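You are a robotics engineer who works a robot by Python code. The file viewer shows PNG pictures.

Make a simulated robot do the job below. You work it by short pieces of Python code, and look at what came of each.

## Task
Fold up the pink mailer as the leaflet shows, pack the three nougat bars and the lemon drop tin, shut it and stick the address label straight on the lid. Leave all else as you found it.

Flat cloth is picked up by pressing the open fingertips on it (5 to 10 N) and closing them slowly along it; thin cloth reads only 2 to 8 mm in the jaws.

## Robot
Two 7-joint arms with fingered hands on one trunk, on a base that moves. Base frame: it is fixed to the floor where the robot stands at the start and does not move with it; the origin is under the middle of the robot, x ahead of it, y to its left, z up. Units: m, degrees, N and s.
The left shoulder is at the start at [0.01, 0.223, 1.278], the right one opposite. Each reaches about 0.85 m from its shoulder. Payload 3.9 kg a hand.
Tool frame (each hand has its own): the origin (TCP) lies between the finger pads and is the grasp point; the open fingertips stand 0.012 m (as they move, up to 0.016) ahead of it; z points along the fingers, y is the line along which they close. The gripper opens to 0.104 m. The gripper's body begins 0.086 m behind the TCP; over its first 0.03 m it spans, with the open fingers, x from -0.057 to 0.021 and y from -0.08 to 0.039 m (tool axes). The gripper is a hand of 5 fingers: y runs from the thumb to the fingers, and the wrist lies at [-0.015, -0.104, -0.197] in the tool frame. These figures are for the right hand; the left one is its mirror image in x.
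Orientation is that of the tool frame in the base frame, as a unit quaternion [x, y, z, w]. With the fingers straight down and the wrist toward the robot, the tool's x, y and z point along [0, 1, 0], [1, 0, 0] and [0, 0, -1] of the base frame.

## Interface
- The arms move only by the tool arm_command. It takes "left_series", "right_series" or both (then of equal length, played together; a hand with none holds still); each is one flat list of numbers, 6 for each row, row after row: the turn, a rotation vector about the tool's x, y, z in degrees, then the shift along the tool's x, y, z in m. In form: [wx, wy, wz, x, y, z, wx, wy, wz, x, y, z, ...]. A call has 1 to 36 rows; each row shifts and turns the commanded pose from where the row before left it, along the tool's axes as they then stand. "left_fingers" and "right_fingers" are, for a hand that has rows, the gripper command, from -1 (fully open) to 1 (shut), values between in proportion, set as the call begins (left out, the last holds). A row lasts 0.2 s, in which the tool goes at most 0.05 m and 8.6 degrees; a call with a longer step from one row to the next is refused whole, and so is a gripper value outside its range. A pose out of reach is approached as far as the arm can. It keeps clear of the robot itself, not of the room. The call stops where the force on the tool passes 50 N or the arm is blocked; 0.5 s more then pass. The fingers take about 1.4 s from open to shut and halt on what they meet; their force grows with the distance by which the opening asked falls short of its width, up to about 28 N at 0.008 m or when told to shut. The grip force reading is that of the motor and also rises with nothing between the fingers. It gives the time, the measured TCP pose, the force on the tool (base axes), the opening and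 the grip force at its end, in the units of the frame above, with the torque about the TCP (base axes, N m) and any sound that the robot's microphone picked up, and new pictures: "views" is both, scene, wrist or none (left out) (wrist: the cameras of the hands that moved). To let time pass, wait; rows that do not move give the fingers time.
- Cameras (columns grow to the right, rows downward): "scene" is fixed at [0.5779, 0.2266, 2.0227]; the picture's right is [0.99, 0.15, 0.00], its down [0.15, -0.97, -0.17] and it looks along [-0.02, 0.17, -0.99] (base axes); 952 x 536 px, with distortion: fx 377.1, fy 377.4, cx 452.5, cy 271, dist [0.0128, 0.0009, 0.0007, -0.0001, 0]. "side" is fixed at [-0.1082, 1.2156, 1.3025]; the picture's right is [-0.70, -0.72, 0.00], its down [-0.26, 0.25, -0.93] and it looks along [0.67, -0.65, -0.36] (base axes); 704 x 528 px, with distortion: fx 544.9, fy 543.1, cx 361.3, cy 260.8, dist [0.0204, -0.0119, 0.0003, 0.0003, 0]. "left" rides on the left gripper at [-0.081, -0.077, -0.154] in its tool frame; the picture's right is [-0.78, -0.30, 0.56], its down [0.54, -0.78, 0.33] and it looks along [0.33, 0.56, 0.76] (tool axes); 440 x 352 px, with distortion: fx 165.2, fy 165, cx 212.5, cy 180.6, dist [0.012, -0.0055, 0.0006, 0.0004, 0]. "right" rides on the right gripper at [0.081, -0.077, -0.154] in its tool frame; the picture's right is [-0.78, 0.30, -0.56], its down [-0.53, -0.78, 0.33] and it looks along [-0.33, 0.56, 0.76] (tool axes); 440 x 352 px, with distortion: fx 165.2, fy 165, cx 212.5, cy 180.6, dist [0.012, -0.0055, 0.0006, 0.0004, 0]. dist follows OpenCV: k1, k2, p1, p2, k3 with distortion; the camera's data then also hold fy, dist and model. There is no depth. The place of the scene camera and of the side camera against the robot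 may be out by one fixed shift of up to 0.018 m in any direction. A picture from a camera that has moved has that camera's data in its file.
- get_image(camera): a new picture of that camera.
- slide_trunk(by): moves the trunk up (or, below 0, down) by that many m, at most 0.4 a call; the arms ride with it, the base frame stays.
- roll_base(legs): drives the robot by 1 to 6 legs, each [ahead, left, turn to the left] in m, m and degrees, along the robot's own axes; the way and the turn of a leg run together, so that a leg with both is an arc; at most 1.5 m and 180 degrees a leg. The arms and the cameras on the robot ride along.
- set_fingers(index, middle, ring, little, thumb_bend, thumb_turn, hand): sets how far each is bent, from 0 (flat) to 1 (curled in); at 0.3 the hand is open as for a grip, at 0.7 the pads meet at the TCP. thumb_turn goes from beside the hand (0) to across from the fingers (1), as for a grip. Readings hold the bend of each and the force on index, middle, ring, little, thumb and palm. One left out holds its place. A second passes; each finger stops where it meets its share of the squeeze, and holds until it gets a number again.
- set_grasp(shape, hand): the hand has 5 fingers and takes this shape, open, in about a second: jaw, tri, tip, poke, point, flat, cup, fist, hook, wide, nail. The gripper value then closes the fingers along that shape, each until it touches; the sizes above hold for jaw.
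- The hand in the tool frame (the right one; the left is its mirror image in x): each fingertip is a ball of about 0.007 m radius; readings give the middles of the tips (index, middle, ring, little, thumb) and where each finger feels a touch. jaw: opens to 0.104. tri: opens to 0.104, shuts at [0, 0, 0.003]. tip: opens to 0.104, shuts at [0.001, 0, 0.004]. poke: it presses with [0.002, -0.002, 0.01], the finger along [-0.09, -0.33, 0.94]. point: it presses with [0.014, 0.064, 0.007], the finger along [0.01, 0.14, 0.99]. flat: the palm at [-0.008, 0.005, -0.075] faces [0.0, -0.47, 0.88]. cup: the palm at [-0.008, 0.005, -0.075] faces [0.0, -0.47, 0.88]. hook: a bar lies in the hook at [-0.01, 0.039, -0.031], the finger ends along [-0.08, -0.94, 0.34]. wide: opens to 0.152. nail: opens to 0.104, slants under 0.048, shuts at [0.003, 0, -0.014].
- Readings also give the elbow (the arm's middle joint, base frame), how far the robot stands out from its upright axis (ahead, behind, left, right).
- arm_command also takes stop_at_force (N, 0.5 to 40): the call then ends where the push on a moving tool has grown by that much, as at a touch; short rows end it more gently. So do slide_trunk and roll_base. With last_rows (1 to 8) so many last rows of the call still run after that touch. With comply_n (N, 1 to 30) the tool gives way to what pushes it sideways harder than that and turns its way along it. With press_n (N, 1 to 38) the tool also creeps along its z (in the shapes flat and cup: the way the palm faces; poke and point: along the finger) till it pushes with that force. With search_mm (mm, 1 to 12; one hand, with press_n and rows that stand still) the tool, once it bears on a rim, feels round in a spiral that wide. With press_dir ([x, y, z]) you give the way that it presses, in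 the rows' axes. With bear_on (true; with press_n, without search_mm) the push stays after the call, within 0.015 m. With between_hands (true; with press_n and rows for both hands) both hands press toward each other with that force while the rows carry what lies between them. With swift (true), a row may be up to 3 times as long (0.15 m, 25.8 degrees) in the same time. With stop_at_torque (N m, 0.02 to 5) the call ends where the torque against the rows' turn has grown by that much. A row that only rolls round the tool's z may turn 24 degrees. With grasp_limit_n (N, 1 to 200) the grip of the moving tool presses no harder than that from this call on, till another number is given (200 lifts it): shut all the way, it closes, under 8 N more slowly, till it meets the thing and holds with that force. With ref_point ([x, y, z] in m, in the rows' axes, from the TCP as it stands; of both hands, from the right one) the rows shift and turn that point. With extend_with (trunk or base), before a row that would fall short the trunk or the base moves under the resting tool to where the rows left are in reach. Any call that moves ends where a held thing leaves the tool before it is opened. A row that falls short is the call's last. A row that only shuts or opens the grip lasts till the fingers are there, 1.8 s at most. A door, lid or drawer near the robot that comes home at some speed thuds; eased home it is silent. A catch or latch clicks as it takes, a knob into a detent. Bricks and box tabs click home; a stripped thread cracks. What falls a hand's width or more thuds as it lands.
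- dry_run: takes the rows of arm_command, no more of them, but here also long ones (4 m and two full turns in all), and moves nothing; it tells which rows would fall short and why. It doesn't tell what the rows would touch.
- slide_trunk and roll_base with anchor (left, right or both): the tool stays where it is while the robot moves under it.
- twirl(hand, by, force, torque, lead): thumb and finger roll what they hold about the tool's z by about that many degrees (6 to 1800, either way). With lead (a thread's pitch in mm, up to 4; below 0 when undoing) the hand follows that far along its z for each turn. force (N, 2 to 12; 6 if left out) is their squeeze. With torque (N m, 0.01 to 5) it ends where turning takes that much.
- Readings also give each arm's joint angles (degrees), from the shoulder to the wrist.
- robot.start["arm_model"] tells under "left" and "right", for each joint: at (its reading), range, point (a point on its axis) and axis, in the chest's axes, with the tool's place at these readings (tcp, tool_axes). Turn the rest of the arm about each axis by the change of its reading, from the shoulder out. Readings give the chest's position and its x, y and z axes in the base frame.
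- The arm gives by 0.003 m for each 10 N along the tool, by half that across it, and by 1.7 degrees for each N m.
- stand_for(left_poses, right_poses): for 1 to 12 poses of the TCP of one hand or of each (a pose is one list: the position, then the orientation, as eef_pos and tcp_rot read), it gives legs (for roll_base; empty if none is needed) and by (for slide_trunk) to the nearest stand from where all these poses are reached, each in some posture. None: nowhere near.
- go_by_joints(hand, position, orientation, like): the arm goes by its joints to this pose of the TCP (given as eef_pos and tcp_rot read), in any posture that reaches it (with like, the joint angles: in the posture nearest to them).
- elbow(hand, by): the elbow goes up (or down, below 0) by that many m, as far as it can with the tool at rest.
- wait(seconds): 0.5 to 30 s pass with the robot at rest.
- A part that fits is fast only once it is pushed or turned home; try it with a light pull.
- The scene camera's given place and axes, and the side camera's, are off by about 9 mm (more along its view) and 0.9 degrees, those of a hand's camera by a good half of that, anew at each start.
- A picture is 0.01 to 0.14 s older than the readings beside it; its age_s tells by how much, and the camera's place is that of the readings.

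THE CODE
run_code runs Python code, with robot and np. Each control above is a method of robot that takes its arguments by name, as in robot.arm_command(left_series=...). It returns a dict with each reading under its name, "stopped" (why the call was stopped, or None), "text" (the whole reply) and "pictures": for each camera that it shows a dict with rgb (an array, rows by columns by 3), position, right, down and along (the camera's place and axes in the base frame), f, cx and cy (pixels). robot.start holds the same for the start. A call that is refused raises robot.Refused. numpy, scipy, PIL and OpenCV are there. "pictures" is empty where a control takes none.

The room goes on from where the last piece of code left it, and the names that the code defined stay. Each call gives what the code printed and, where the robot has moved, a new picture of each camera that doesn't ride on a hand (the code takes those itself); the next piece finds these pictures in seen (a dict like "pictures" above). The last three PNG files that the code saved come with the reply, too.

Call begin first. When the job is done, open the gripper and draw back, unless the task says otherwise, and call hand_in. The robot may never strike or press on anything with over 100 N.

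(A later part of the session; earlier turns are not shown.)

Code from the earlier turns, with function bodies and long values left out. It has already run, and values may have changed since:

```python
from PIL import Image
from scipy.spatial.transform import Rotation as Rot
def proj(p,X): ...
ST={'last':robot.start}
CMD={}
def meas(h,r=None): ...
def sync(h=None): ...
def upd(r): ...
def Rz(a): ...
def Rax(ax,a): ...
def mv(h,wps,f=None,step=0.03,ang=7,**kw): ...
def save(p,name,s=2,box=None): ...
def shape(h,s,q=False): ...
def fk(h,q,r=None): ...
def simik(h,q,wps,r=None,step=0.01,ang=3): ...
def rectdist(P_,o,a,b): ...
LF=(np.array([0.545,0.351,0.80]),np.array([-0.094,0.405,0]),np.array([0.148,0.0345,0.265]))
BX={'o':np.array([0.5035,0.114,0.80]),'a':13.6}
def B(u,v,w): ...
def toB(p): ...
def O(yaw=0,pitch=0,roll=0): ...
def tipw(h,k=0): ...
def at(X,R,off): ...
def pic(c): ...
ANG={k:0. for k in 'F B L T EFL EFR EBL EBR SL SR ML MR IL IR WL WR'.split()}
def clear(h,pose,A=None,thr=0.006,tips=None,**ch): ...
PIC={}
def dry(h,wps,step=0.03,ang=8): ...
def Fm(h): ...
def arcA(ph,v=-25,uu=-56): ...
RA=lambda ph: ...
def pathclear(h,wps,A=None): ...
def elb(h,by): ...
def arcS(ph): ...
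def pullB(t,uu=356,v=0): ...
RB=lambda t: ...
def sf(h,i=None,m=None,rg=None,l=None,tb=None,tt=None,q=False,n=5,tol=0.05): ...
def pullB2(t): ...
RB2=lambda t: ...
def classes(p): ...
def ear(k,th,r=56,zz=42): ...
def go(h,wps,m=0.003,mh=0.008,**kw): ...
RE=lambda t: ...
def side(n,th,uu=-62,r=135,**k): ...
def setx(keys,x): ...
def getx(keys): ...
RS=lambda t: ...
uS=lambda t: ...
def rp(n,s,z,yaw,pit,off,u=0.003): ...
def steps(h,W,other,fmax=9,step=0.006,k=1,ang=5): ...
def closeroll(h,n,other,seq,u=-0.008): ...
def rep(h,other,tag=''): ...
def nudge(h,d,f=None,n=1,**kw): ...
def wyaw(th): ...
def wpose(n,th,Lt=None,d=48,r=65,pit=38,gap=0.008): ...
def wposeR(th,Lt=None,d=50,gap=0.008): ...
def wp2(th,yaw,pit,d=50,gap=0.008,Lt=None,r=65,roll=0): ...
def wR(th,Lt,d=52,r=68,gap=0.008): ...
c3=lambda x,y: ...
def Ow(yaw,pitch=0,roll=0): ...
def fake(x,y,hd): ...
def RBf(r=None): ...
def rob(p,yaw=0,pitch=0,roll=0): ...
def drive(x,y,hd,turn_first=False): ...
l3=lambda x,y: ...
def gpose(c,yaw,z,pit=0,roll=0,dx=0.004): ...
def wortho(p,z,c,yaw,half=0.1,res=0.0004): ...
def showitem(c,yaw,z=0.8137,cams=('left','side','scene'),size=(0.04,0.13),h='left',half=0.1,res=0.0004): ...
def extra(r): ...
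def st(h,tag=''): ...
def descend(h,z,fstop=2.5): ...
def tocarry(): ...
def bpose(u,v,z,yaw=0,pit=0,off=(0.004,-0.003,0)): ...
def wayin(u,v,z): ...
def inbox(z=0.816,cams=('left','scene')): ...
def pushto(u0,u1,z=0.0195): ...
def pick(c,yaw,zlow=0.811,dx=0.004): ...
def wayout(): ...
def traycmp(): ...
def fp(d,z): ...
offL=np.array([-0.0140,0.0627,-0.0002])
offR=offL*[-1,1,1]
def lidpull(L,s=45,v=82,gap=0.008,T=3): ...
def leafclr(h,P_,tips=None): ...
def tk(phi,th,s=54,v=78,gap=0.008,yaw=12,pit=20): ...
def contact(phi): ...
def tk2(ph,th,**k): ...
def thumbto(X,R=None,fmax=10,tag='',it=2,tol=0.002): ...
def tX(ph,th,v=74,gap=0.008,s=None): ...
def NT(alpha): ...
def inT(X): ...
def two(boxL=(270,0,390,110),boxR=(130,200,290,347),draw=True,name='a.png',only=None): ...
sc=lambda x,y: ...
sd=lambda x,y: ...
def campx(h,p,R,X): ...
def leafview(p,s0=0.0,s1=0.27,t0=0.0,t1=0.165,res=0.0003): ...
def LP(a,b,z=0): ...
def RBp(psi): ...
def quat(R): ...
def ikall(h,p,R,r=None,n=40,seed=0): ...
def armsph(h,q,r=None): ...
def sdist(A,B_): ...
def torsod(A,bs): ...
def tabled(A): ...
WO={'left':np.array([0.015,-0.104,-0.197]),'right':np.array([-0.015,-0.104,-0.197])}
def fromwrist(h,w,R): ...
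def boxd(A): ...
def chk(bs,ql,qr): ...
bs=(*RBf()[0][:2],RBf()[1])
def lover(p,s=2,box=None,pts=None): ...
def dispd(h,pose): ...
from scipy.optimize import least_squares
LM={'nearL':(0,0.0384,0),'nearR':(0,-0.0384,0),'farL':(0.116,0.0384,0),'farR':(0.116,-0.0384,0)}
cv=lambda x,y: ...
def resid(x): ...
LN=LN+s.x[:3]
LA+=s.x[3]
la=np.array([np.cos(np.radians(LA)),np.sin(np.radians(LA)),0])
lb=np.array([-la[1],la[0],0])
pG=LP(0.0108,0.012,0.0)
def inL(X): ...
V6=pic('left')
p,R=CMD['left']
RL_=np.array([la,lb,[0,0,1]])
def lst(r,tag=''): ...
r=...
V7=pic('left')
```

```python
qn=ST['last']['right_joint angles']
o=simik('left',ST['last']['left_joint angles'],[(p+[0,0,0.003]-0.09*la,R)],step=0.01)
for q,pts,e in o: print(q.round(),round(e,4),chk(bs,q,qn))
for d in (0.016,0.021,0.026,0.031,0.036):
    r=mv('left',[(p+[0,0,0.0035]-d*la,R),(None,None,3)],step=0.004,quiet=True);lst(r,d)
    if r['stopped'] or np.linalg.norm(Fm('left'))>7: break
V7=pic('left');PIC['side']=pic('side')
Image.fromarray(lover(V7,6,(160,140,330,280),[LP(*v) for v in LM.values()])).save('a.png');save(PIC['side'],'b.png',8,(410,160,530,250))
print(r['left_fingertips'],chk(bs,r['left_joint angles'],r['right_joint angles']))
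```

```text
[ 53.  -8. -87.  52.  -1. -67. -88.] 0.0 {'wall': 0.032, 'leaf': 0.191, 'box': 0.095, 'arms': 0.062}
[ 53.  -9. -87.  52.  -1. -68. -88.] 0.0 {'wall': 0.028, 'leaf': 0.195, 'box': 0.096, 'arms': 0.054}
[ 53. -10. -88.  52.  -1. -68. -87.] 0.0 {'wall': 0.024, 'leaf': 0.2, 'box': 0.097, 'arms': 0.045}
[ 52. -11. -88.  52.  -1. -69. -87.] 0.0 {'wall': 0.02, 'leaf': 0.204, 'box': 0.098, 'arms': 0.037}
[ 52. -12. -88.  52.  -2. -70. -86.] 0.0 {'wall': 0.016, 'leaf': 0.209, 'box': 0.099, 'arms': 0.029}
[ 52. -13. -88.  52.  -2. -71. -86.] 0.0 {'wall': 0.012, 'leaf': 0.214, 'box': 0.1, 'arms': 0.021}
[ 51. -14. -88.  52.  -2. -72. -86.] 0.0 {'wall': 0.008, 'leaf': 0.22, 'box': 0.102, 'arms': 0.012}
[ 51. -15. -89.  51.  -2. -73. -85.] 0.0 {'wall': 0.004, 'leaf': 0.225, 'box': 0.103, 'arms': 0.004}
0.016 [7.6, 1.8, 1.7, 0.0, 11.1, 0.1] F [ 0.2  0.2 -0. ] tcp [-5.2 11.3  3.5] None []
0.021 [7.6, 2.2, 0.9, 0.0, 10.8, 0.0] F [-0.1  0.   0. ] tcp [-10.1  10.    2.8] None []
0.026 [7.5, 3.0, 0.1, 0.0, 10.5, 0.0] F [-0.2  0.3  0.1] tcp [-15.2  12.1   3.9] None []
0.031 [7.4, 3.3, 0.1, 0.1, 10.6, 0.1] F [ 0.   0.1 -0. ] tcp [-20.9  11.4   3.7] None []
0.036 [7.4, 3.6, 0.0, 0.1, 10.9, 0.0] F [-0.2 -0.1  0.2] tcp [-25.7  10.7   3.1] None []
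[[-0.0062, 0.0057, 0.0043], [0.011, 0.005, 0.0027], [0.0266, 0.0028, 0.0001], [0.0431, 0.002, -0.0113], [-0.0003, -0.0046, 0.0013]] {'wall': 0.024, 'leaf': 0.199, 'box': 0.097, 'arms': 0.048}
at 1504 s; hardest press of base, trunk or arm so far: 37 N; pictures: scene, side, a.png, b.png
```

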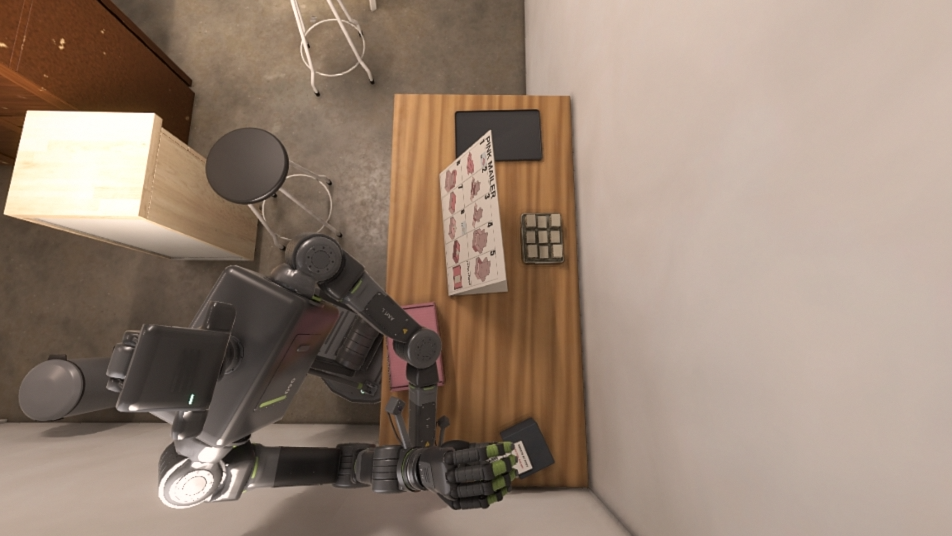

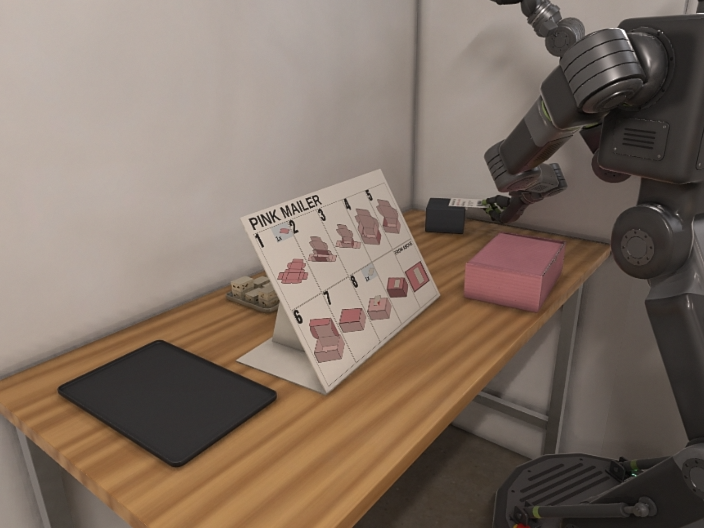

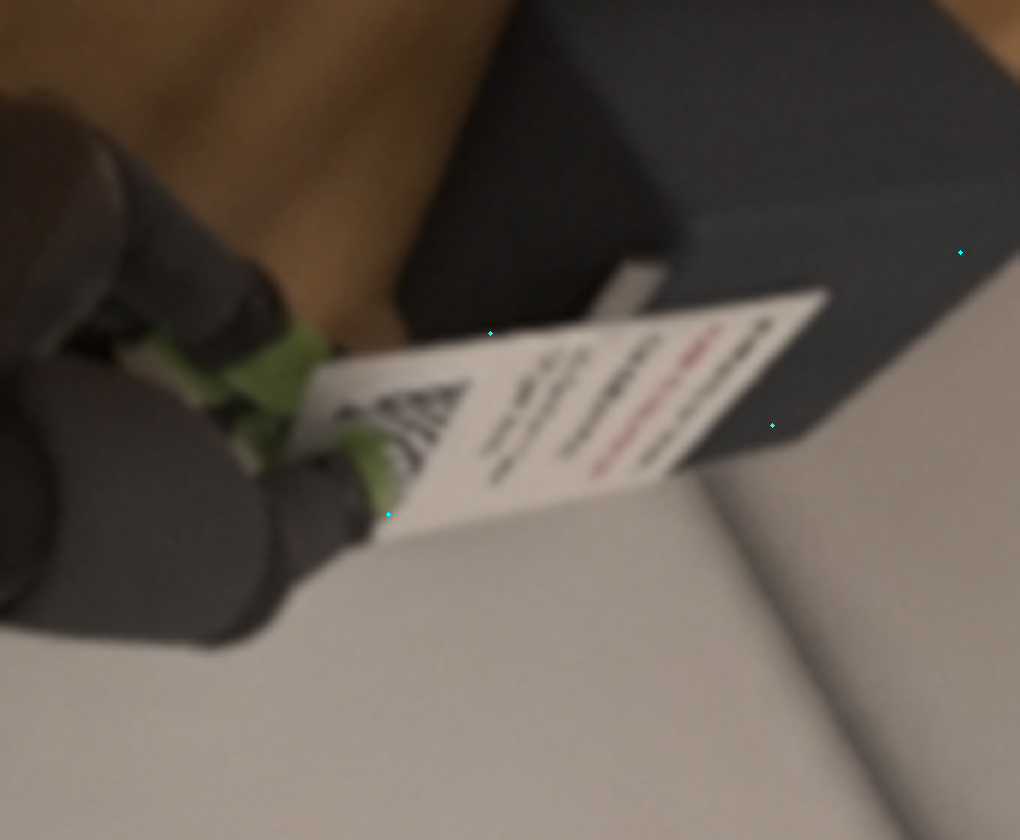

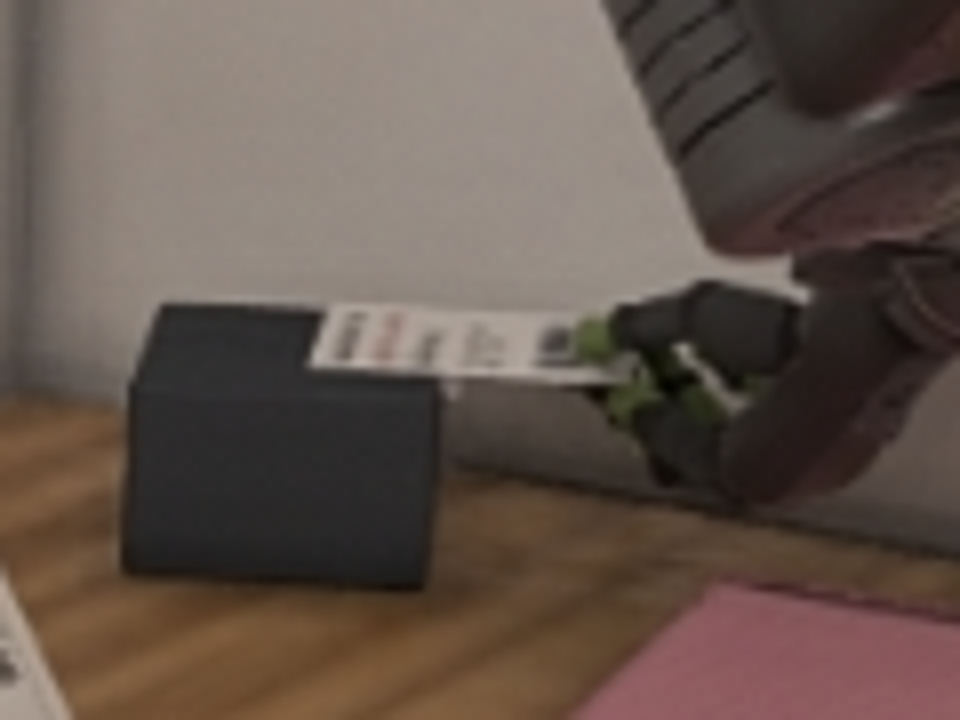

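```python
p1,R=CMD['left']
r=mv('left',[(p1+[0.002,0.004,0.012],R),(None,None,3)],step=0.003,quiet=True);lst(r)
if np.linalg.norm(Fm('left'))<1.5:
    r=mv('left',[(p1+[0.012,0.025,0.04],R),(None,None,2)],step=0.006,quiet=True);lst(r)
    Wl=[(np.array([0.765,-0.01,0.96]),RBp(-16)),(np.array([0.745,0.04,0.99]),RBp(-22))]
    o=simik('left',r['left_joint angles'],Wl)
    for q,pts,e in o[::4]+o[-1:]: print(q.round(),round(e,4),chk(bs,q,qn))
    r=mv('left',Wl+[(None,None,2)],step=0.008,ang=2);lst(r)
V8=pic('left');PIC['side']=pic('side');PIC['scene']=pic('scene')
Image.fromarray(lover(V8,6,(160,140,330,280),[])).save('a.png');save(PIC['scene'],'b.png',8,(460,365,570,490))
```

```text
[7.3, 3.5, 0.1, 0.1, 10.8, 0.0] F [ 0.6 -0.3 -0.1] tcp [-21.2  13.1  15.8] None []
 [6.9, 3.7, 0.0, 0.0, 10.7, 0.0] F [0.3 0.2 0.3] tcp [-1.5 26.6 42.7] None []
[ 56.   0. -85.  69.   2. -75. -91.] 0.0 {'wall': 0.057, 'leaf': 0.15, 'box': 0.118, 'arms': 0.054}
[ 56.   9. -85.  80.   4. -76. -94.] 0.0 {'wall': 0.058, 'leaf': 0.112, 'box': 0.125, 'arms': 0.065}
[ 57.  16. -84.  90.   6. -76. -96.] 0.0 {'wall': 0.058, 'leaf': 0.087, 'box': 0.135, 'arms': 0.079}
[ 58.  24. -84. 100.   7. -75. -98.] 0.0 {'wall': 0.058, 'leaf': 0.076, 'box': 0.131, 'arms': 0.091}
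[  58.   31.  -84.  109.    9.  -74. -100.] 0.0 {'wall': 0.058, 'leaf': 0.074, 'box': 0.129, 'arms': 0.108}
[  58.   31.  -84.  109.    9.  -74. -100.] 0.0 {'wall': 0.058, 'leaf': 0.074, 'box': 0.129, 'arms': 0.108}
t=1512.5   L tcpB=[ 0.231 -0.207  0.188] idxB=[ 0.2387 -0.2054  0.182 ] F=[-0.1 -0.1  0.1] ff=[7.3, 3.4, 0.0, 0.0, 10.8, 0.0] q=[ 59  31 -85 108   9 -74 -99]
 [7.3, 3.4, 0.0, 0.0, 10.8, 0.0] F [-0.1  0.   0.1] tcp [ 60.8 141.8 112.9] None []
at 1513 s; hardest press of base, trunk or arm so far: 37 N; pictures: scene, side, a.png, b.png
```

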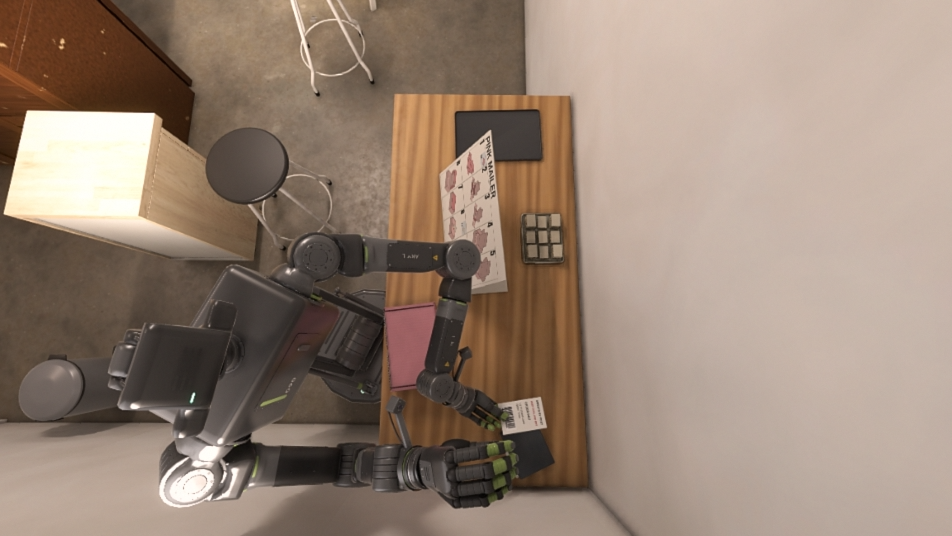

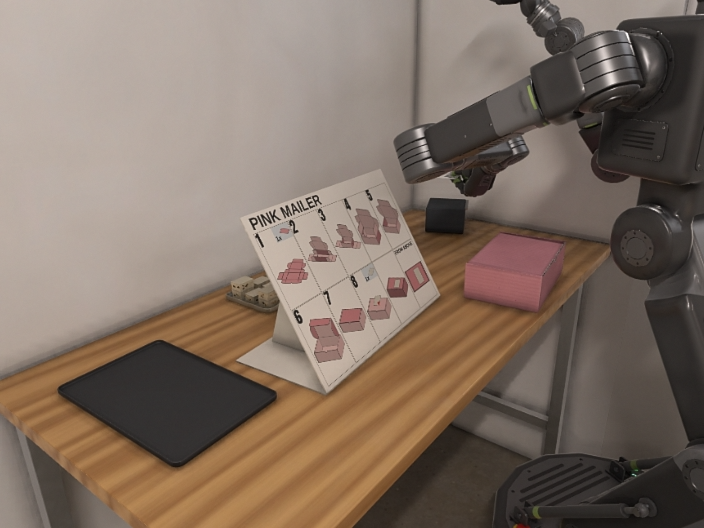

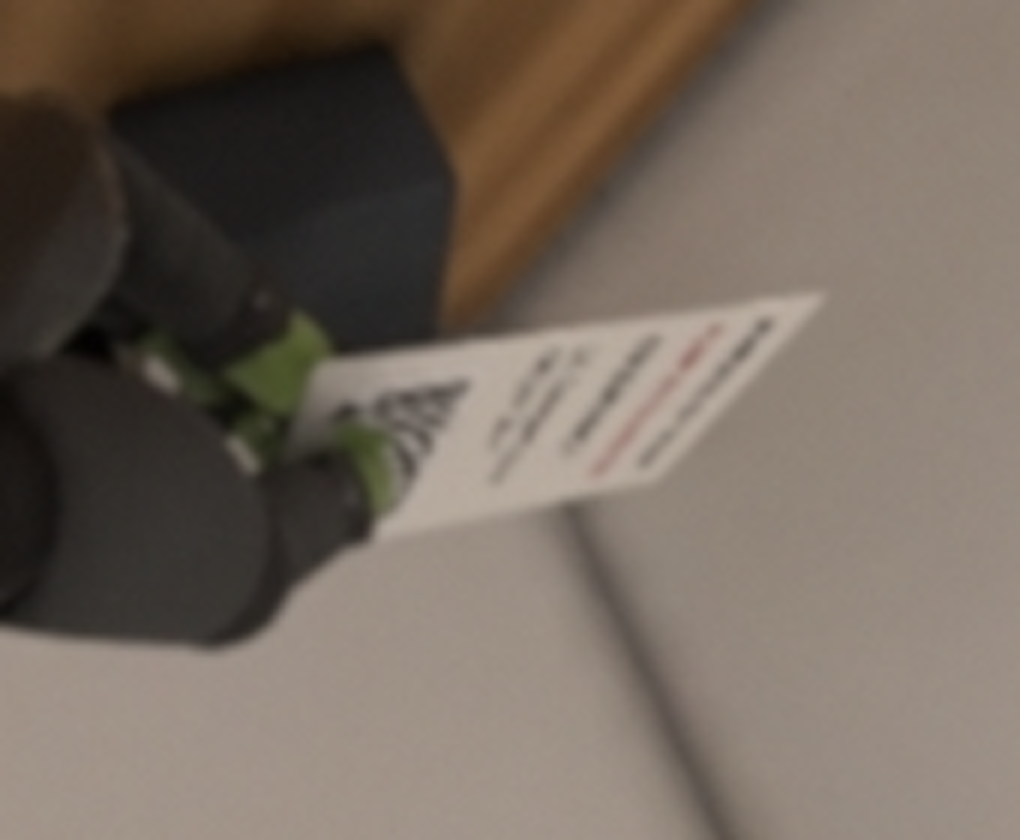

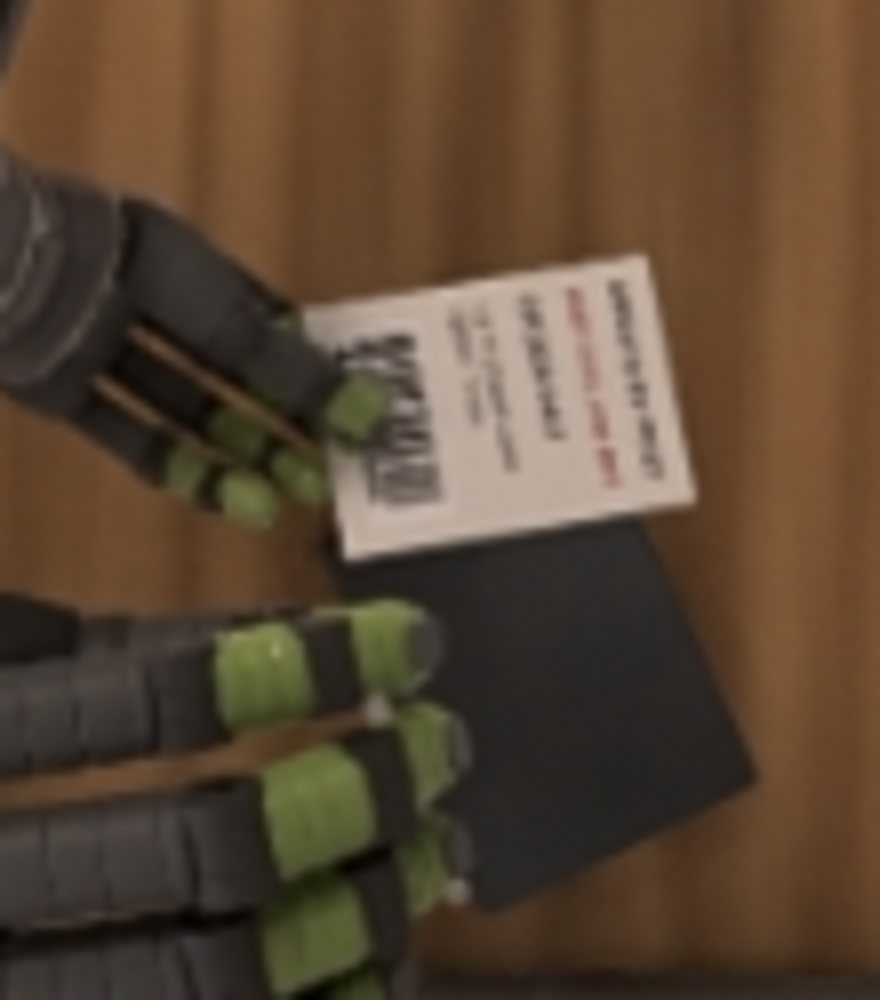

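```python
cvb=lambda b,s,x,y:(b[0]+(x+0.5)/s-0.5,b[1]+(y+0.5)/s-0.5)
pT,RT=meas('left')
obs=[(V8,'nearL',cvb((160,140),6,316,364)),(V8,'farL',cvb((160,140),6,829,291)),(V8,'farR',cvb((160,140),6,660,481))]+[(PIC['scene'],k,cvb((460,365),8,*v)) for k,v in (('nearL',(301,308)),('farL',(644,253)),('farR',(697,502)),('nearR',(345,561)))]
R0_=RBp(-9).T@Rz(LA);t0_=RBp(-9).T@(LN-pG)
def lab_in(x): return Rot.from_rotvec(np.radians(x[3:6])).as_matrix()@R0_, t0_+x[:3]
def resid(x):
    Rl,tl=lab_in(x);out=[]
    for p_,k,uv in obs:
        X=pT+RT@(Rl@np.array(LM[k])+tl)
        if p_ is not V8: X=X+np.r_[x[6:8],0]
        out+=list((proj(p_,X)[0]-uv)/(1.0 if p_ is V8 else 0.4))
    n=Rl[:,2];return np.r_[out,np.dot(np.array([0,0.0005,0.003])-tl,n)/0.0005,x[6:8]/0.004]
s=least_squares(resid,np.zeros(8),x_scale=[1e-3]*3+[1]*3+[1e-3]*2);print(s.x.round(4),s.fun.round(1))
RLab,tLab=lab_in(s.x);print(RLab.round(3),tLab.round(4),'tcp in label',(RLab.T@-tLab).round(4))
print('tips in label',[(RLab.T@(np.array(t)-tLab)*1000).round(1) for t in ST['last']['left_fingertips']])
print('world axes',(RT@RLab).round(3))
```

```text
[-0.003  -0.0001 -0.0019  2.3221  2.8362 -3.0452 -0.0019  0.0036] [-0.1 -0.3 -0.1 -0.1  0.2 -0.  -0.2  0.8  0.7  0.2 -0.1 -0.3 -0.2 -0.4 -0.2 -0.5  0.9]
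[[-0.645 -0.763 -0.054]
 [ 0.005  0.067 -0.998]
 [ 0.764 -0.643 -0.039]] [ 0.0132 -0.0001 -0.0016] tcp in label [0.0097 0.009  0.0005]
tips in label [array([17.6, 10.9, -5.5]), array([ 5.6, -1.6, -6.3]), array([ -7.2, -11. ,  -3.3]), array([-26.7, -16.5,  -3.4]), array([10.9,  8.1,  5.1])]
world axes [[ 0.951 -0.309 -0.02 ]
 [ 0.31   0.948  0.071]
 [-0.003 -0.073  0.997]]
at 1513 s; hardest press of base, trunk or arm so far: 37 N; pictures: none, as the robot has not moved
```

```python
ANG['L']=180-ANG['B'];ANG['T']=90
ZL=0.0792
def labpose(tau,hgt=0.0,uf=0.059,v=-0.0195,yaw=0,roll=0):
    # tool pose that puts the middle of the label's far edge at (uf,v,ZL+hgt), near end raised by tau
    Rw=Rz(BX['a']+yaw)@Rax([0,1,0],tau)@Rax([1,0,0],roll);far=B(uf,v,ZL+hgt);tw=far-Rw@[0.116,0,0]
    R=Rw@RLab.T;return tw-R@tLab,R
for tau in (12,15,18,20,22,25):
    P_=labpose(tau);print(tau,toB(P_[0]).round(3),clear('left',P_,thr=0.008),toB(P_[0]+P_[1]@WO['left']).round(3))
def labpts(pose): return np.array([pose[0]+pose[1]@(RLab@np.array(v)+tLab) for v in LM.values()])
def chk2(bs,ql,qr):
    d=chk(bs,ql,qr);p_,R_,_,_=fk('left',ql,fake(*bs));X=labpts((p_,R_));d['lab']=round(float(rectdist(X,*LF).min()),3);return d
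ql=ST['last']['left_joint angles']
o_,hd_=RBf();pc=o_+Rz(hd_)@[0.47,0.09,1.01];Rc=RBp(-28)
qc=simik('left',ql,[(pc,Rc)])[-1][0];print(qc.round())
for b_ in (bs,(0.05,0.14,-17)): print(b_,chk2(b_,ql,qn))
for b_ in ((0.05,0.14,-17),(0.02,0.2,-17),(0.0,0.24,-17),(0.0,0.24,-8)): print(b_,chk2(b_,qc,qn))
F_=fake(0,0.24,-8)
o=simik('left',qc,[labpose(21,0.06),labpose(21,0)],F_)
for q,pts,e in o[::4]+o[-1:]: print(q.round(),round(e,4),chk2((0,0.24,-8),q,qn))
```

```text
12 [-0.045 -0.011  0.102] {'F:idx': -10, 'F:ring': -1, 'F:mid': -7, 'L:idx': -7, 'L:ring': 0, 'L:mid': -8, 'T:idx': -6, 'T:ring': 0, 'T:mid': -9} [-0.179  0.098  0.243]
15 [-0.044 -0.011  0.107] {'F:idx': -4, 'F:ring': 2, 'F:mid': -6, 'L:idx': -9, 'L:ring': 5, 'L:mid': -9, 'T:idx': -6, 'T:ring': 5, 'T:mid': -9} [-0.17   0.098  0.256]
18 [-0.042 -0.011  0.113] {'F:idx': -1, 'F:ring': 8, 'F:mid': -6, 'L:idx': -5, 'L:mid': -3, 'T:idx': -3, 'T:mid': -3} [-0.161  0.098  0.267]
20 [-0.041 -0.011  0.116] {'F:idx': 2, 'F:mid': -4, 'L:idx': 0, 'L:mid': -1, 'T:idx': 1, 'T:mid': -1} [-0.154  0.098  0.275]
22 [-0.039 -0.011  0.119] {'F:idx': 6, 'F:mid': 0, 'L:idx': 4, 'L:mid': 2, 'T:idx': 5, 'T:mid': 2} [-0.147  0.098  0.282]
25 [-0.037 -0.011  0.125] {'F:mid': 7} [-0.136  0.098  0.293]
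[ 58.  39. -87. 126.   8. -79. -99.]
(np.float64(0.1995), np.float64(0.121), -17.3) {'wall': 0.058, 'leaf': 0.075, 'box': 0.129, 'arms': 0.107, 'lab': 0.325}
(0.05, 0.14, -17) {'wall': 0.1, 'leaf': 0.198, 'box': 0.065, 'arms': 0.107, 'lab': 0.261}
(0.05, 0.14, -17) {'wall': 0.1, 'leaf': 0.202, 'box': 0.083, 'arms': 0.118, 'lab': 0.242}
(0.02, 0.2, -17) {'wall': 0.163, 'leaf': 0.216, 'box': 0.083, 'arms': 0.118, 'lab': 0.189}
(0.0, 0.24, -17) {'wall': 0.206, 'leaf': 0.223, 'box': 0.083, 'arms': 0.118, 'lab': 0.159}
(0.0, 0.24, -8) {'wall': 0.234, 'leaf': 0.18, 'box': 0.083, 'arms': 0.118, 'lab': 0.099}
[ 58.  37. -87. 126.  10. -79. -99.] 0.0 {'wall': 0.234, 'leaf': 0.187, 'box': 0.081, 'arms': 0.111, 'lab': 0.103}
[  59.   32.  -85.  123.   18.  -80. -100.] 0.0 {'wall': 0.234, 'leaf': 0.213, 'box': 0.072, 'arms': 0.085, 'lab': 0.126}
[  59.   27.  -84.  120.   25.  -80. -101.] 0.0 {'wall': 0.234, 'leaf': 0.24, 'box': 0.063, 'arms': 0.059, 'lab': 0.154}
[  58.   24.  -83.  116.   30.  -78. -101.] 0.0 {'wall': 0.234, 'leaf': 0.247, 'box': 0.048, 'arms': 0.046, 'lab': 0.173}
[  54.   24.  -86.  112.   25.  -73. -101.] 0.0 {'wall': 0.234, 'leaf': 0.242, 'box': 0.008, 'arms': 0.06, 'lab': 0.161}
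[  54.   24.  -87.  111.   24.  -72. -101.] 0.0 {'wall': 0.234, 'leaf': 0.239, 'box': -0.002, 'arms': 0.065, 'lab': 0.158}
at 1513 s; hardest press of base, trunk or arm so far: 37 N; pictures: none, as the robot has not moved
```

```python
r=drive(0.06,0.145,-17.3);lst(r)
o_,hd_=RBf();pc=o_+Rz(hd_)@[0.47,0.09,1.01]
r=mv('left',[(pc,RBp(-30)),(None,None,2)],step=0.01,ang=2)
r=drive(0.0,0.24,-9);lst(r)
bs=(*RBf()[0][:2],RBf()[1]);print(chk2(bs,r['left_joint angles'],r['right_joint angles']))
V9=pic('left');Image.fromarray(lover(V9,3,None,list(labpts(meas('left'))))).save('a.png')
```

```text
[0.0601, 0.1443, -17.2] None ['hardest press of base, trunk or arm so far: 37 N', 'stops so far: 1']
 [7.5, 3.3, 0.2, 0.1, 10.7, 0.1] F [ 0.4 -0.9 -0.2] tcp [-38.6 238.7 113.9] None []
t=1516.6   L tcpB=[ 0.044 -0.103  0.209] idxB=[ 0.0519 -0.1022  0.2029] F=[-0.7 -0.   0.2] ff=[7.3, 3.4, 0.1, 0.0, 10.8, 0.0] q=[  58   39  -87  126    8  -77 -100]
[-0.0042, 0.2419, -8.8] None ['hardest press of base, trunk or arm so far: 37 N', 'stops so far: 1']
 [7.3, 3.4, 0.2, 0.0, 10.8, 0.0] F [ 0.3 -0.8  0. ] tcp [-40.3 470.8 133.5] None []
{'wall': 0.234, 'leaf': 0.187, 'box': 0.081, 'arms': 0.122, 'lab': 0.107}
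at 1519 s; hardest press of base, trunk or arm so far: 37 N; pictures: scene, side, a.png
```

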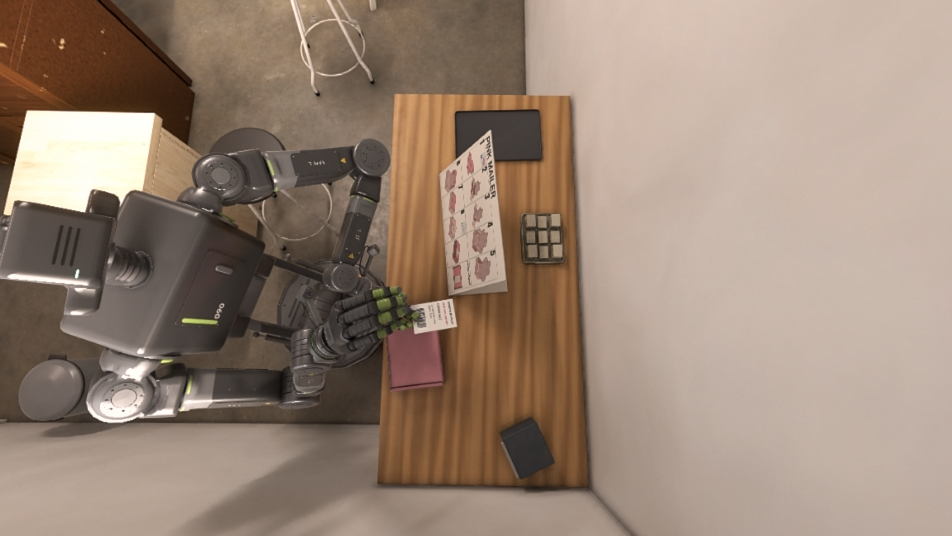

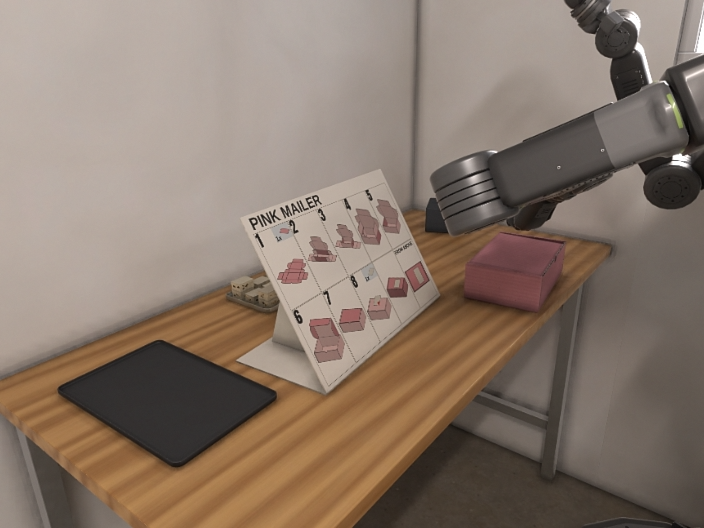

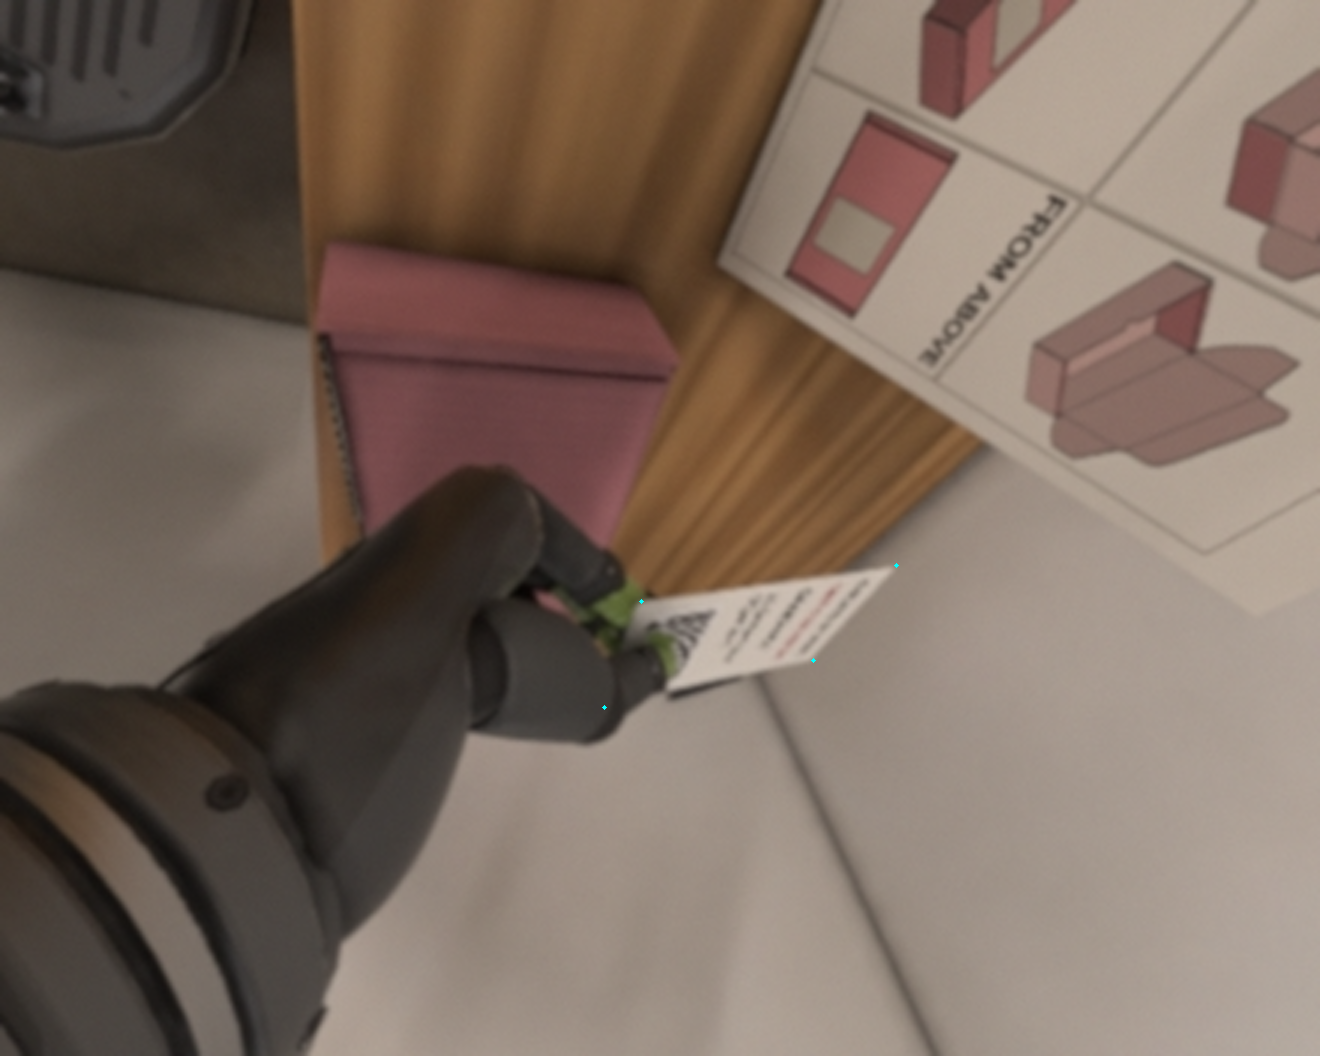

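```python
print(offR,offL)
p0,R0=CMD['right'];w0=p0+R0@WO['right']
RR=O(45,10)
p1,R1=at(B(0.06,-0.10,0.17),RR,offR);w1=p1+R1@WO['right'];print(w0,w1)
rv=Rot.from_matrix(R1@R0.T).as_rotvec();print(np.degrees(np.linalg.norm(rv)))
Wr=[fromwrist('right',w0+(w1-w0)*t,Rot.from_rotvec(rv*t).as_matrix()@R0) for t in np.linspace(0,1,7)[1:]]
ql=ST['last']['left_joint angles']
o=simik('right',ST['last']['right_joint angles'],Wr+[at(B(0.054,-0.0195,0.089),RR,offR)],step=0.03,ang=9)
X=labpts(meas('left'))
for q,pts,e in o[::2]+o[-1:]:
    A=armsph('right',q);print(q.round(),pts[3].round(2),round(e,3),chk(bs,ql,q),round(sdist(A,np.c_[X,np.zeros(4)]),3))
print(dry('right',Wr))
```

```text
[ 0.014   0.0627 -0.0002] [-0.014   0.0627 -0.0002]
[0.3311 0.1527 1.321 ] [ 0.4799 -0.0901  1.1349]
87.5132851337658
[ 48.  -3. -31. 112.   6. -27.  17.] [0.23 0.01 1.06] 0.0 {'wall': 0.206, 'leaf': 0.187, 'box': 0.081, 'arms': 0.137} 0.24
[ 50.   6. -35. 111.  15. -28.  17.] [ 0.23 -0.04  1.06] 0.0 {'wall': 0.153, 'leaf': 0.187, 'box': 0.081, 'arms': 0.132} 0.249
[ 51.  14. -39. 109.  23. -27.  17.] [ 0.22 -0.09  1.07] 0.0 {'wall': 0.113, 'leaf': 0.187, 'box': 0.081, 'arms': 0.127} 0.252
[ 54.  21. -44. 107.  32. -25.  16.] [ 0.22 -0.12  1.09] 0.0 {'wall': 0.077, 'leaf': 0.187, 'box': 0.081, 'arms': 0.127} 0.243
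[ 58.  28. -51. 105.  42. -22.  13.] [ 0.21 -0.16  1.12] 0.0 {'wall': 0.044, 'leaf': 0.187, 'box': 0.081, 'arms': 0.133} 0.206
[ 64.  33. -62. 101.  54. -19.   8.] [ 0.21 -0.18  1.15] 0.0 {'wall': 0.018, 'leaf': 0.187, 'box': 0.081, 'arms': 0.143} 0.168
[ 72.  38. -75.  98.  72. -14.  -3.] [ 0.2  -0.2   1.19] 0.0 {'wall': -0.002, 'leaf': 0.187, 'box': 0.081, 'arms': 0.148} 0.137
[ 77.  39. -83.  94.  96. -15. -24.] [ 0.2  -0.21  1.2 ] 0.0 {'wall': -0.007, 'leaf': 0.187, 'box': 0.081, 'arms': 0.131} 0.115
[ 74.  40. -80.  90. 105. -24. -35.] [ 0.2  -0.21  1.19] 0.0 {'wall': -0.008, 'leaf': 0.187, 'box': 0.081, 'arms': 0.123} 0.105
[ 72.  39. -80.  84. 109. -32. -42.] [ 0.2  -0.21  1.19] 0.0 {'wall': -0.006, 'leaf': 0.187, 'box': 0.081, 'arms': 0.128} 0.109
[ 72.  39. -81.  79. 111. -40. -47.] [ 0.2  -0.21  1.18] 0.0 {'wall': -0.005, 'leaf': 0.187, 'box': 0.081, 'arms': 0.14} 0.121
[ 72.  38. -82.  73. 112. -47. -51.] [ 0.2  -0.2   1.18] 0.0 {'wall': -0.0, 'leaf': 0.187, 'box': 0.077, 'arms': 0.159} 0.143
[ 68.  35. -85.  75. 108. -40. -48.] [ 0.21 -0.19  1.16] 0.0 {'wall': 0.01, 'leaf': 0.187, 'box': 0.031, 'arms': 0.128} 0.116
[ 65.  32. -88.  76. 104. -34. -44.] [ 0.21 -0.17  1.14] 0.0 {'wall': 0.026, 'leaf': 0.187, 'box': -0.007, 'arms': 0.104} 0.097
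[ 65.  32. -88.  76. 104. -34. -44.] [ 0.21 -0.17  1.14] 0.0 {'wall': 0.026, 'leaf': 0.187, 'box': -0.007, 'arms': 0.104} 0.097
every row is in reach {'armwall': 0.015, 'armleaf': 0.438, 'armtable': 0.255, 'handwall': 0.094, 'handleaf': 0.249} q=[ 72.  38. -82.  73. 112. -47. -51.]
at 1519 s; hardest press of base, trunk or arm so far: 37 N; pictures: scene, side
```

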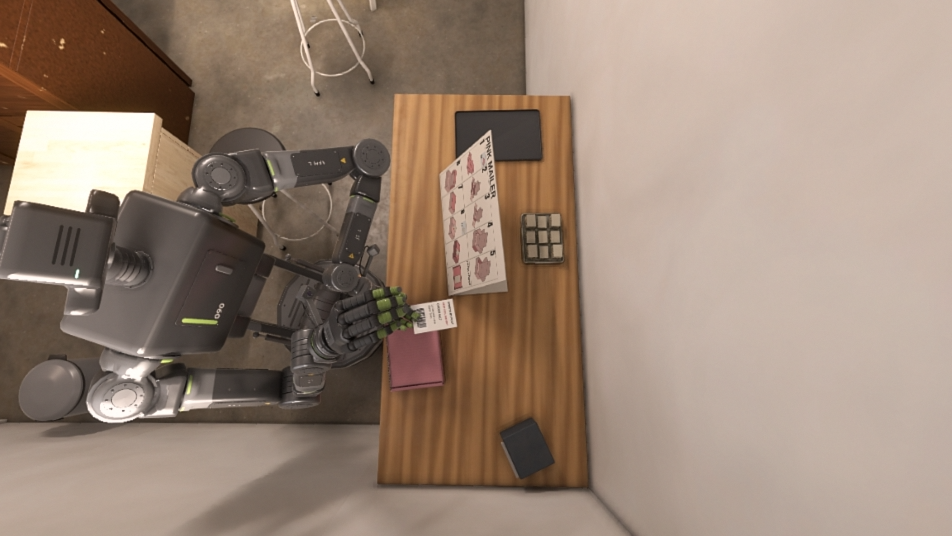

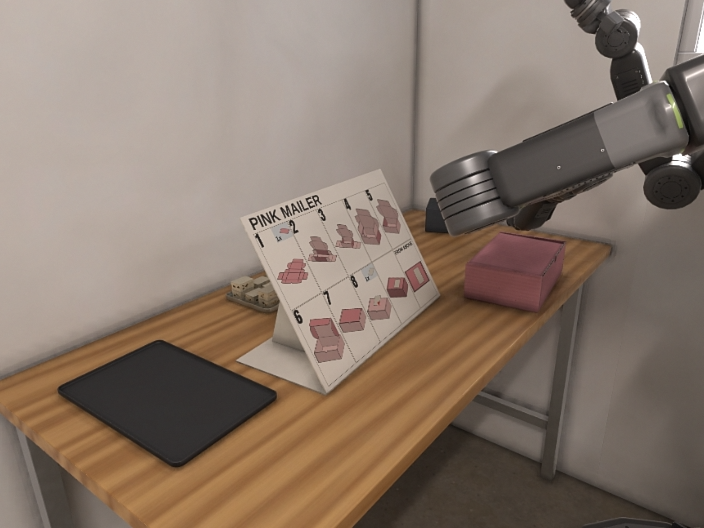

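```python
r=mv('right',Wr[:1]+[fromwrist('right',w0+(w1-w0)*0.28,Rot.from_rotvec(rv*0.28).as_matrix()@R0)],step=0.02,ang=5)
print(r['right_elbow'],chk(bs,r['left_joint angles'],r['right_joint angles']))
o_,h0=RBf();l=Rz(h0).T@(np.array([0.0,0.305,0])-o_)
pl=meas('left')
F_=fake(0,0.305,1);ql2=ikall('left',*pl,F_,n=8);ql2.sort(key=lambda s:np.abs(s[0]-r['left_joint angles']).sum())
print(ql2[0][0].round(),chk2((0,0.305,1),ql2[0][0],r['right_joint angles']))
```

```text
t=1521.9   R tcpB=[0.083 0.038 0.5  ] idxB=[0.0871 0.0476 0.509 ] F=[-0.4  0.4 -0.5] ff=[0.1, 0.0, 0.1, 0.0, 0.0, 0.0] q=[ 56  20 -44 108  22 -24  25] elw=0.15
[0.22, -0.1134, 1.0954] {'wall': 0.082, 'leaf': 0.187, 'box': 0.081, 'arms': 0.13}
[  55.   19.  -84.  112.    8.  -76. -109.] {'wall': 0.178, 'leaf': 0.178, 'box': 0.076, 'arms': 0.092, 'lab': 0.098}
at 1522 s; hardest press of base, trunk or arm so far: 37 N; pictures: scene, side
```

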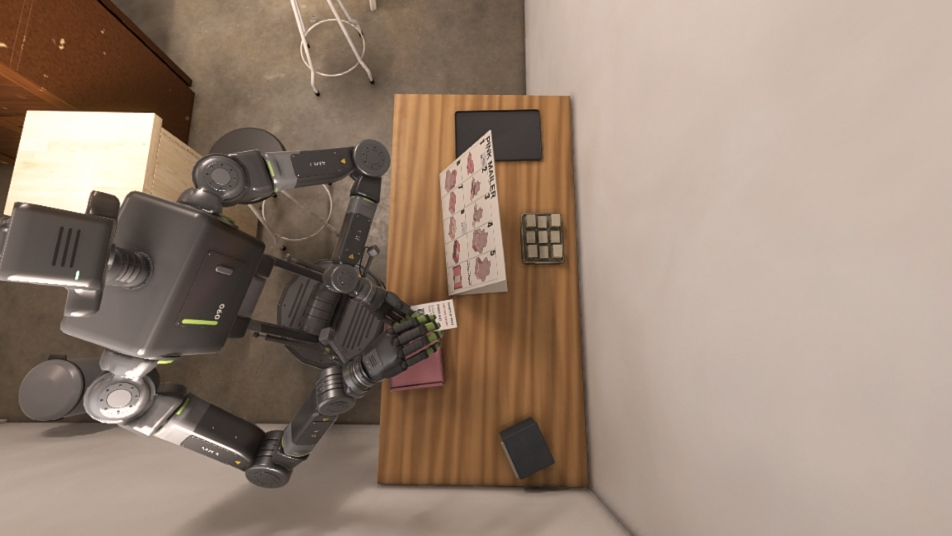

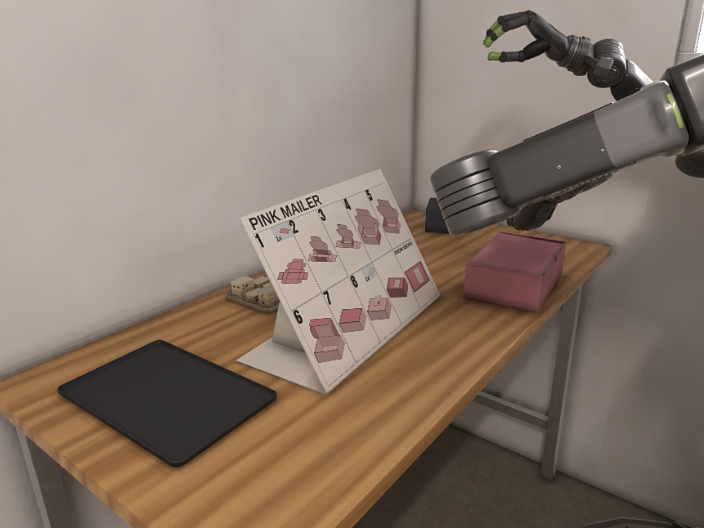

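```python
r=upd(robot.roll_base(legs=[[float(l[0]),float(l[1]),0.0],[0.0,0.0,float(1-h0)]],anchor='left'));sync();lst(r);print(r['robot x, y, heading'],meas('left')[0]-pl[0],r['left_joint angles'])
bs=(*RBf()[0][:2],RBf()[1])
shape('right','point')
p0,R0=CMD['right'];w0=p0+R0@WO['right']
RR=O(40,12)
p1,R1=at(B(0.075,-0.07,0.16),RR,offR);w1=p1+R1@WO['right'];print(w0,w1)
rv=Rot.from_matrix(R1@R0.T).as_rotvec();print(np.degrees(np.linalg.norm(rv)))
Wr=[fromwrist('right',w0+(w1-w0)*min(1,1.25*t),Rot.from_rotvec(rv*t).as_matrix()@R0) for t in np.linspace(0,1,6)[1:]]
ql=ST['last']['left_joint angles']
o=simik('right',ST['last']['right_joint angles'],Wr+[at(B(0.054,-0.0195,0.089),RR,offR)],step=0.03,ang=9)
X=labpts(meas('left'))
for q,pts,e in o[::2]+o[-1:]:
    A=armsph('right',q);print(q.round(),pts[3].round(2),round(e,3),chk(bs,ql,q),round(sdist(A,np.c_[X,np.zeros(4)]),3))
```

```text
[6.5, 3.4, 0.1, 0.0, 9.9, 0.1] F [ 0.4 -0.9  0. ] tcp [-42.5 470.4 133.5] None []
[0.0042, 0.3086, 0.6] [-0.0009  0.0007  0.    ] [60.3, 18.3, -88.6, 113.2, 10.1, -77.2, -104.4]
point [0.29, 1.0, 1.0, 1.0, 0.99, 0.87] [[0.0139, 0.0623, -0.0005], [-0.0085, -0.0079, -0.057], [-0.0246, -0.0099, -0.0625], [-0.0371, -0.0103, -0.0672], [0.0183, 0.0306, -0.0271]]
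[0.3994 0.2119 1.2698] [ 0.4669 -0.0548  1.1178]
58.840664870937516
[ 56.  24. -46. 108.  25. -23.  25.] [ 0.28 -0.03  1.1 ] 0.0 {'wall': 0.158, 'leaf': 0.183, 'box': 0.082, 'arms': 0.08} 0.192
[ 57.  32. -51. 108.  33. -21.  24.] [ 0.27 -0.08  1.12] 0.0 {'wall': 0.119, 'leaf': 0.183, 'box': 0.082, 'arms': 0.073} 0.189
[ 60.  40. -58. 107.  41. -16.  22.] [ 0.25 -0.11  1.14] 0.0 {'wall': 0.084, 'leaf': 0.183, 'box': 0.082, 'arms': 0.076} 0.179
[ 67.  47. -70. 105.  51. -10.  18.] [ 0.24 -0.14  1.18] 0.0 {'wall': 0.056, 'leaf': 0.183, 'box': 0.082, 'arms': 0.091} 0.159
[ 82.  52. -93. 103.  64.  -1.  13.] [ 0.24 -0.16  1.23] 0.0 {'wall': 0.038, 'leaf': 0.183, 'box': 0.082, 'arms': 0.115} 0.122
[ 101.   50. -123.   99.   65.   11.   22.] [ 0.24 -0.16  1.29] 0.0 {'wall': 0.041, 'leaf': 0.183, 'box': 0.082, 'arms': 0.112} 0.095
[ 107.   47. -138.   94.   57.   19.   34.] [ 0.25 -0.15  1.32] 0.0 {'wall': 0.05, 'leaf': 0.183, 'box': 0.082, 'arms': 0.104} 0.062
[ 109.   45. -147.   89.   51.   25.   42.] [ 0.25 -0.14  1.33] 0.008 {'wall': 0.059, 'leaf': 0.183, 'box': 0.082, 'arms': 0.112} 0.069
[ 110.   43. -147.   86.   38.   25.   56.] [ 0.26 -0.13  1.33] 0.065 {'wall': 0.064, 'leaf': 0.183, 'box': 0.082, 'arms': 0.114} 0.069
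[ 105.   43. -147.   87.   27.   19.   64.] [ 0.26 -0.13  1.31] 0.023 {'wall': 0.063, 'leaf': 0.183, 'box': 0.071, 'arms': 0.102} 0.086
[  94.   45. -139.   89.   28.   11.   57.] [ 0.26 -0.14  1.26] 0.0 {'wall': 0.058, 'leaf': 0.183, 'box': 0.008, 'arms': 0.097} 0.091
[  94.   45. -139.   89.   28.   11.   57.] [ 0.26 -0.14  1.26] 0.0 {'wall': 0.058, 'leaf': 0.183, 'box': 0.008, 'arms': 0.097} 0.091
at 1528 s; hardest press of base, trunk or arm so far: 37 N; pictures: scene, side
```

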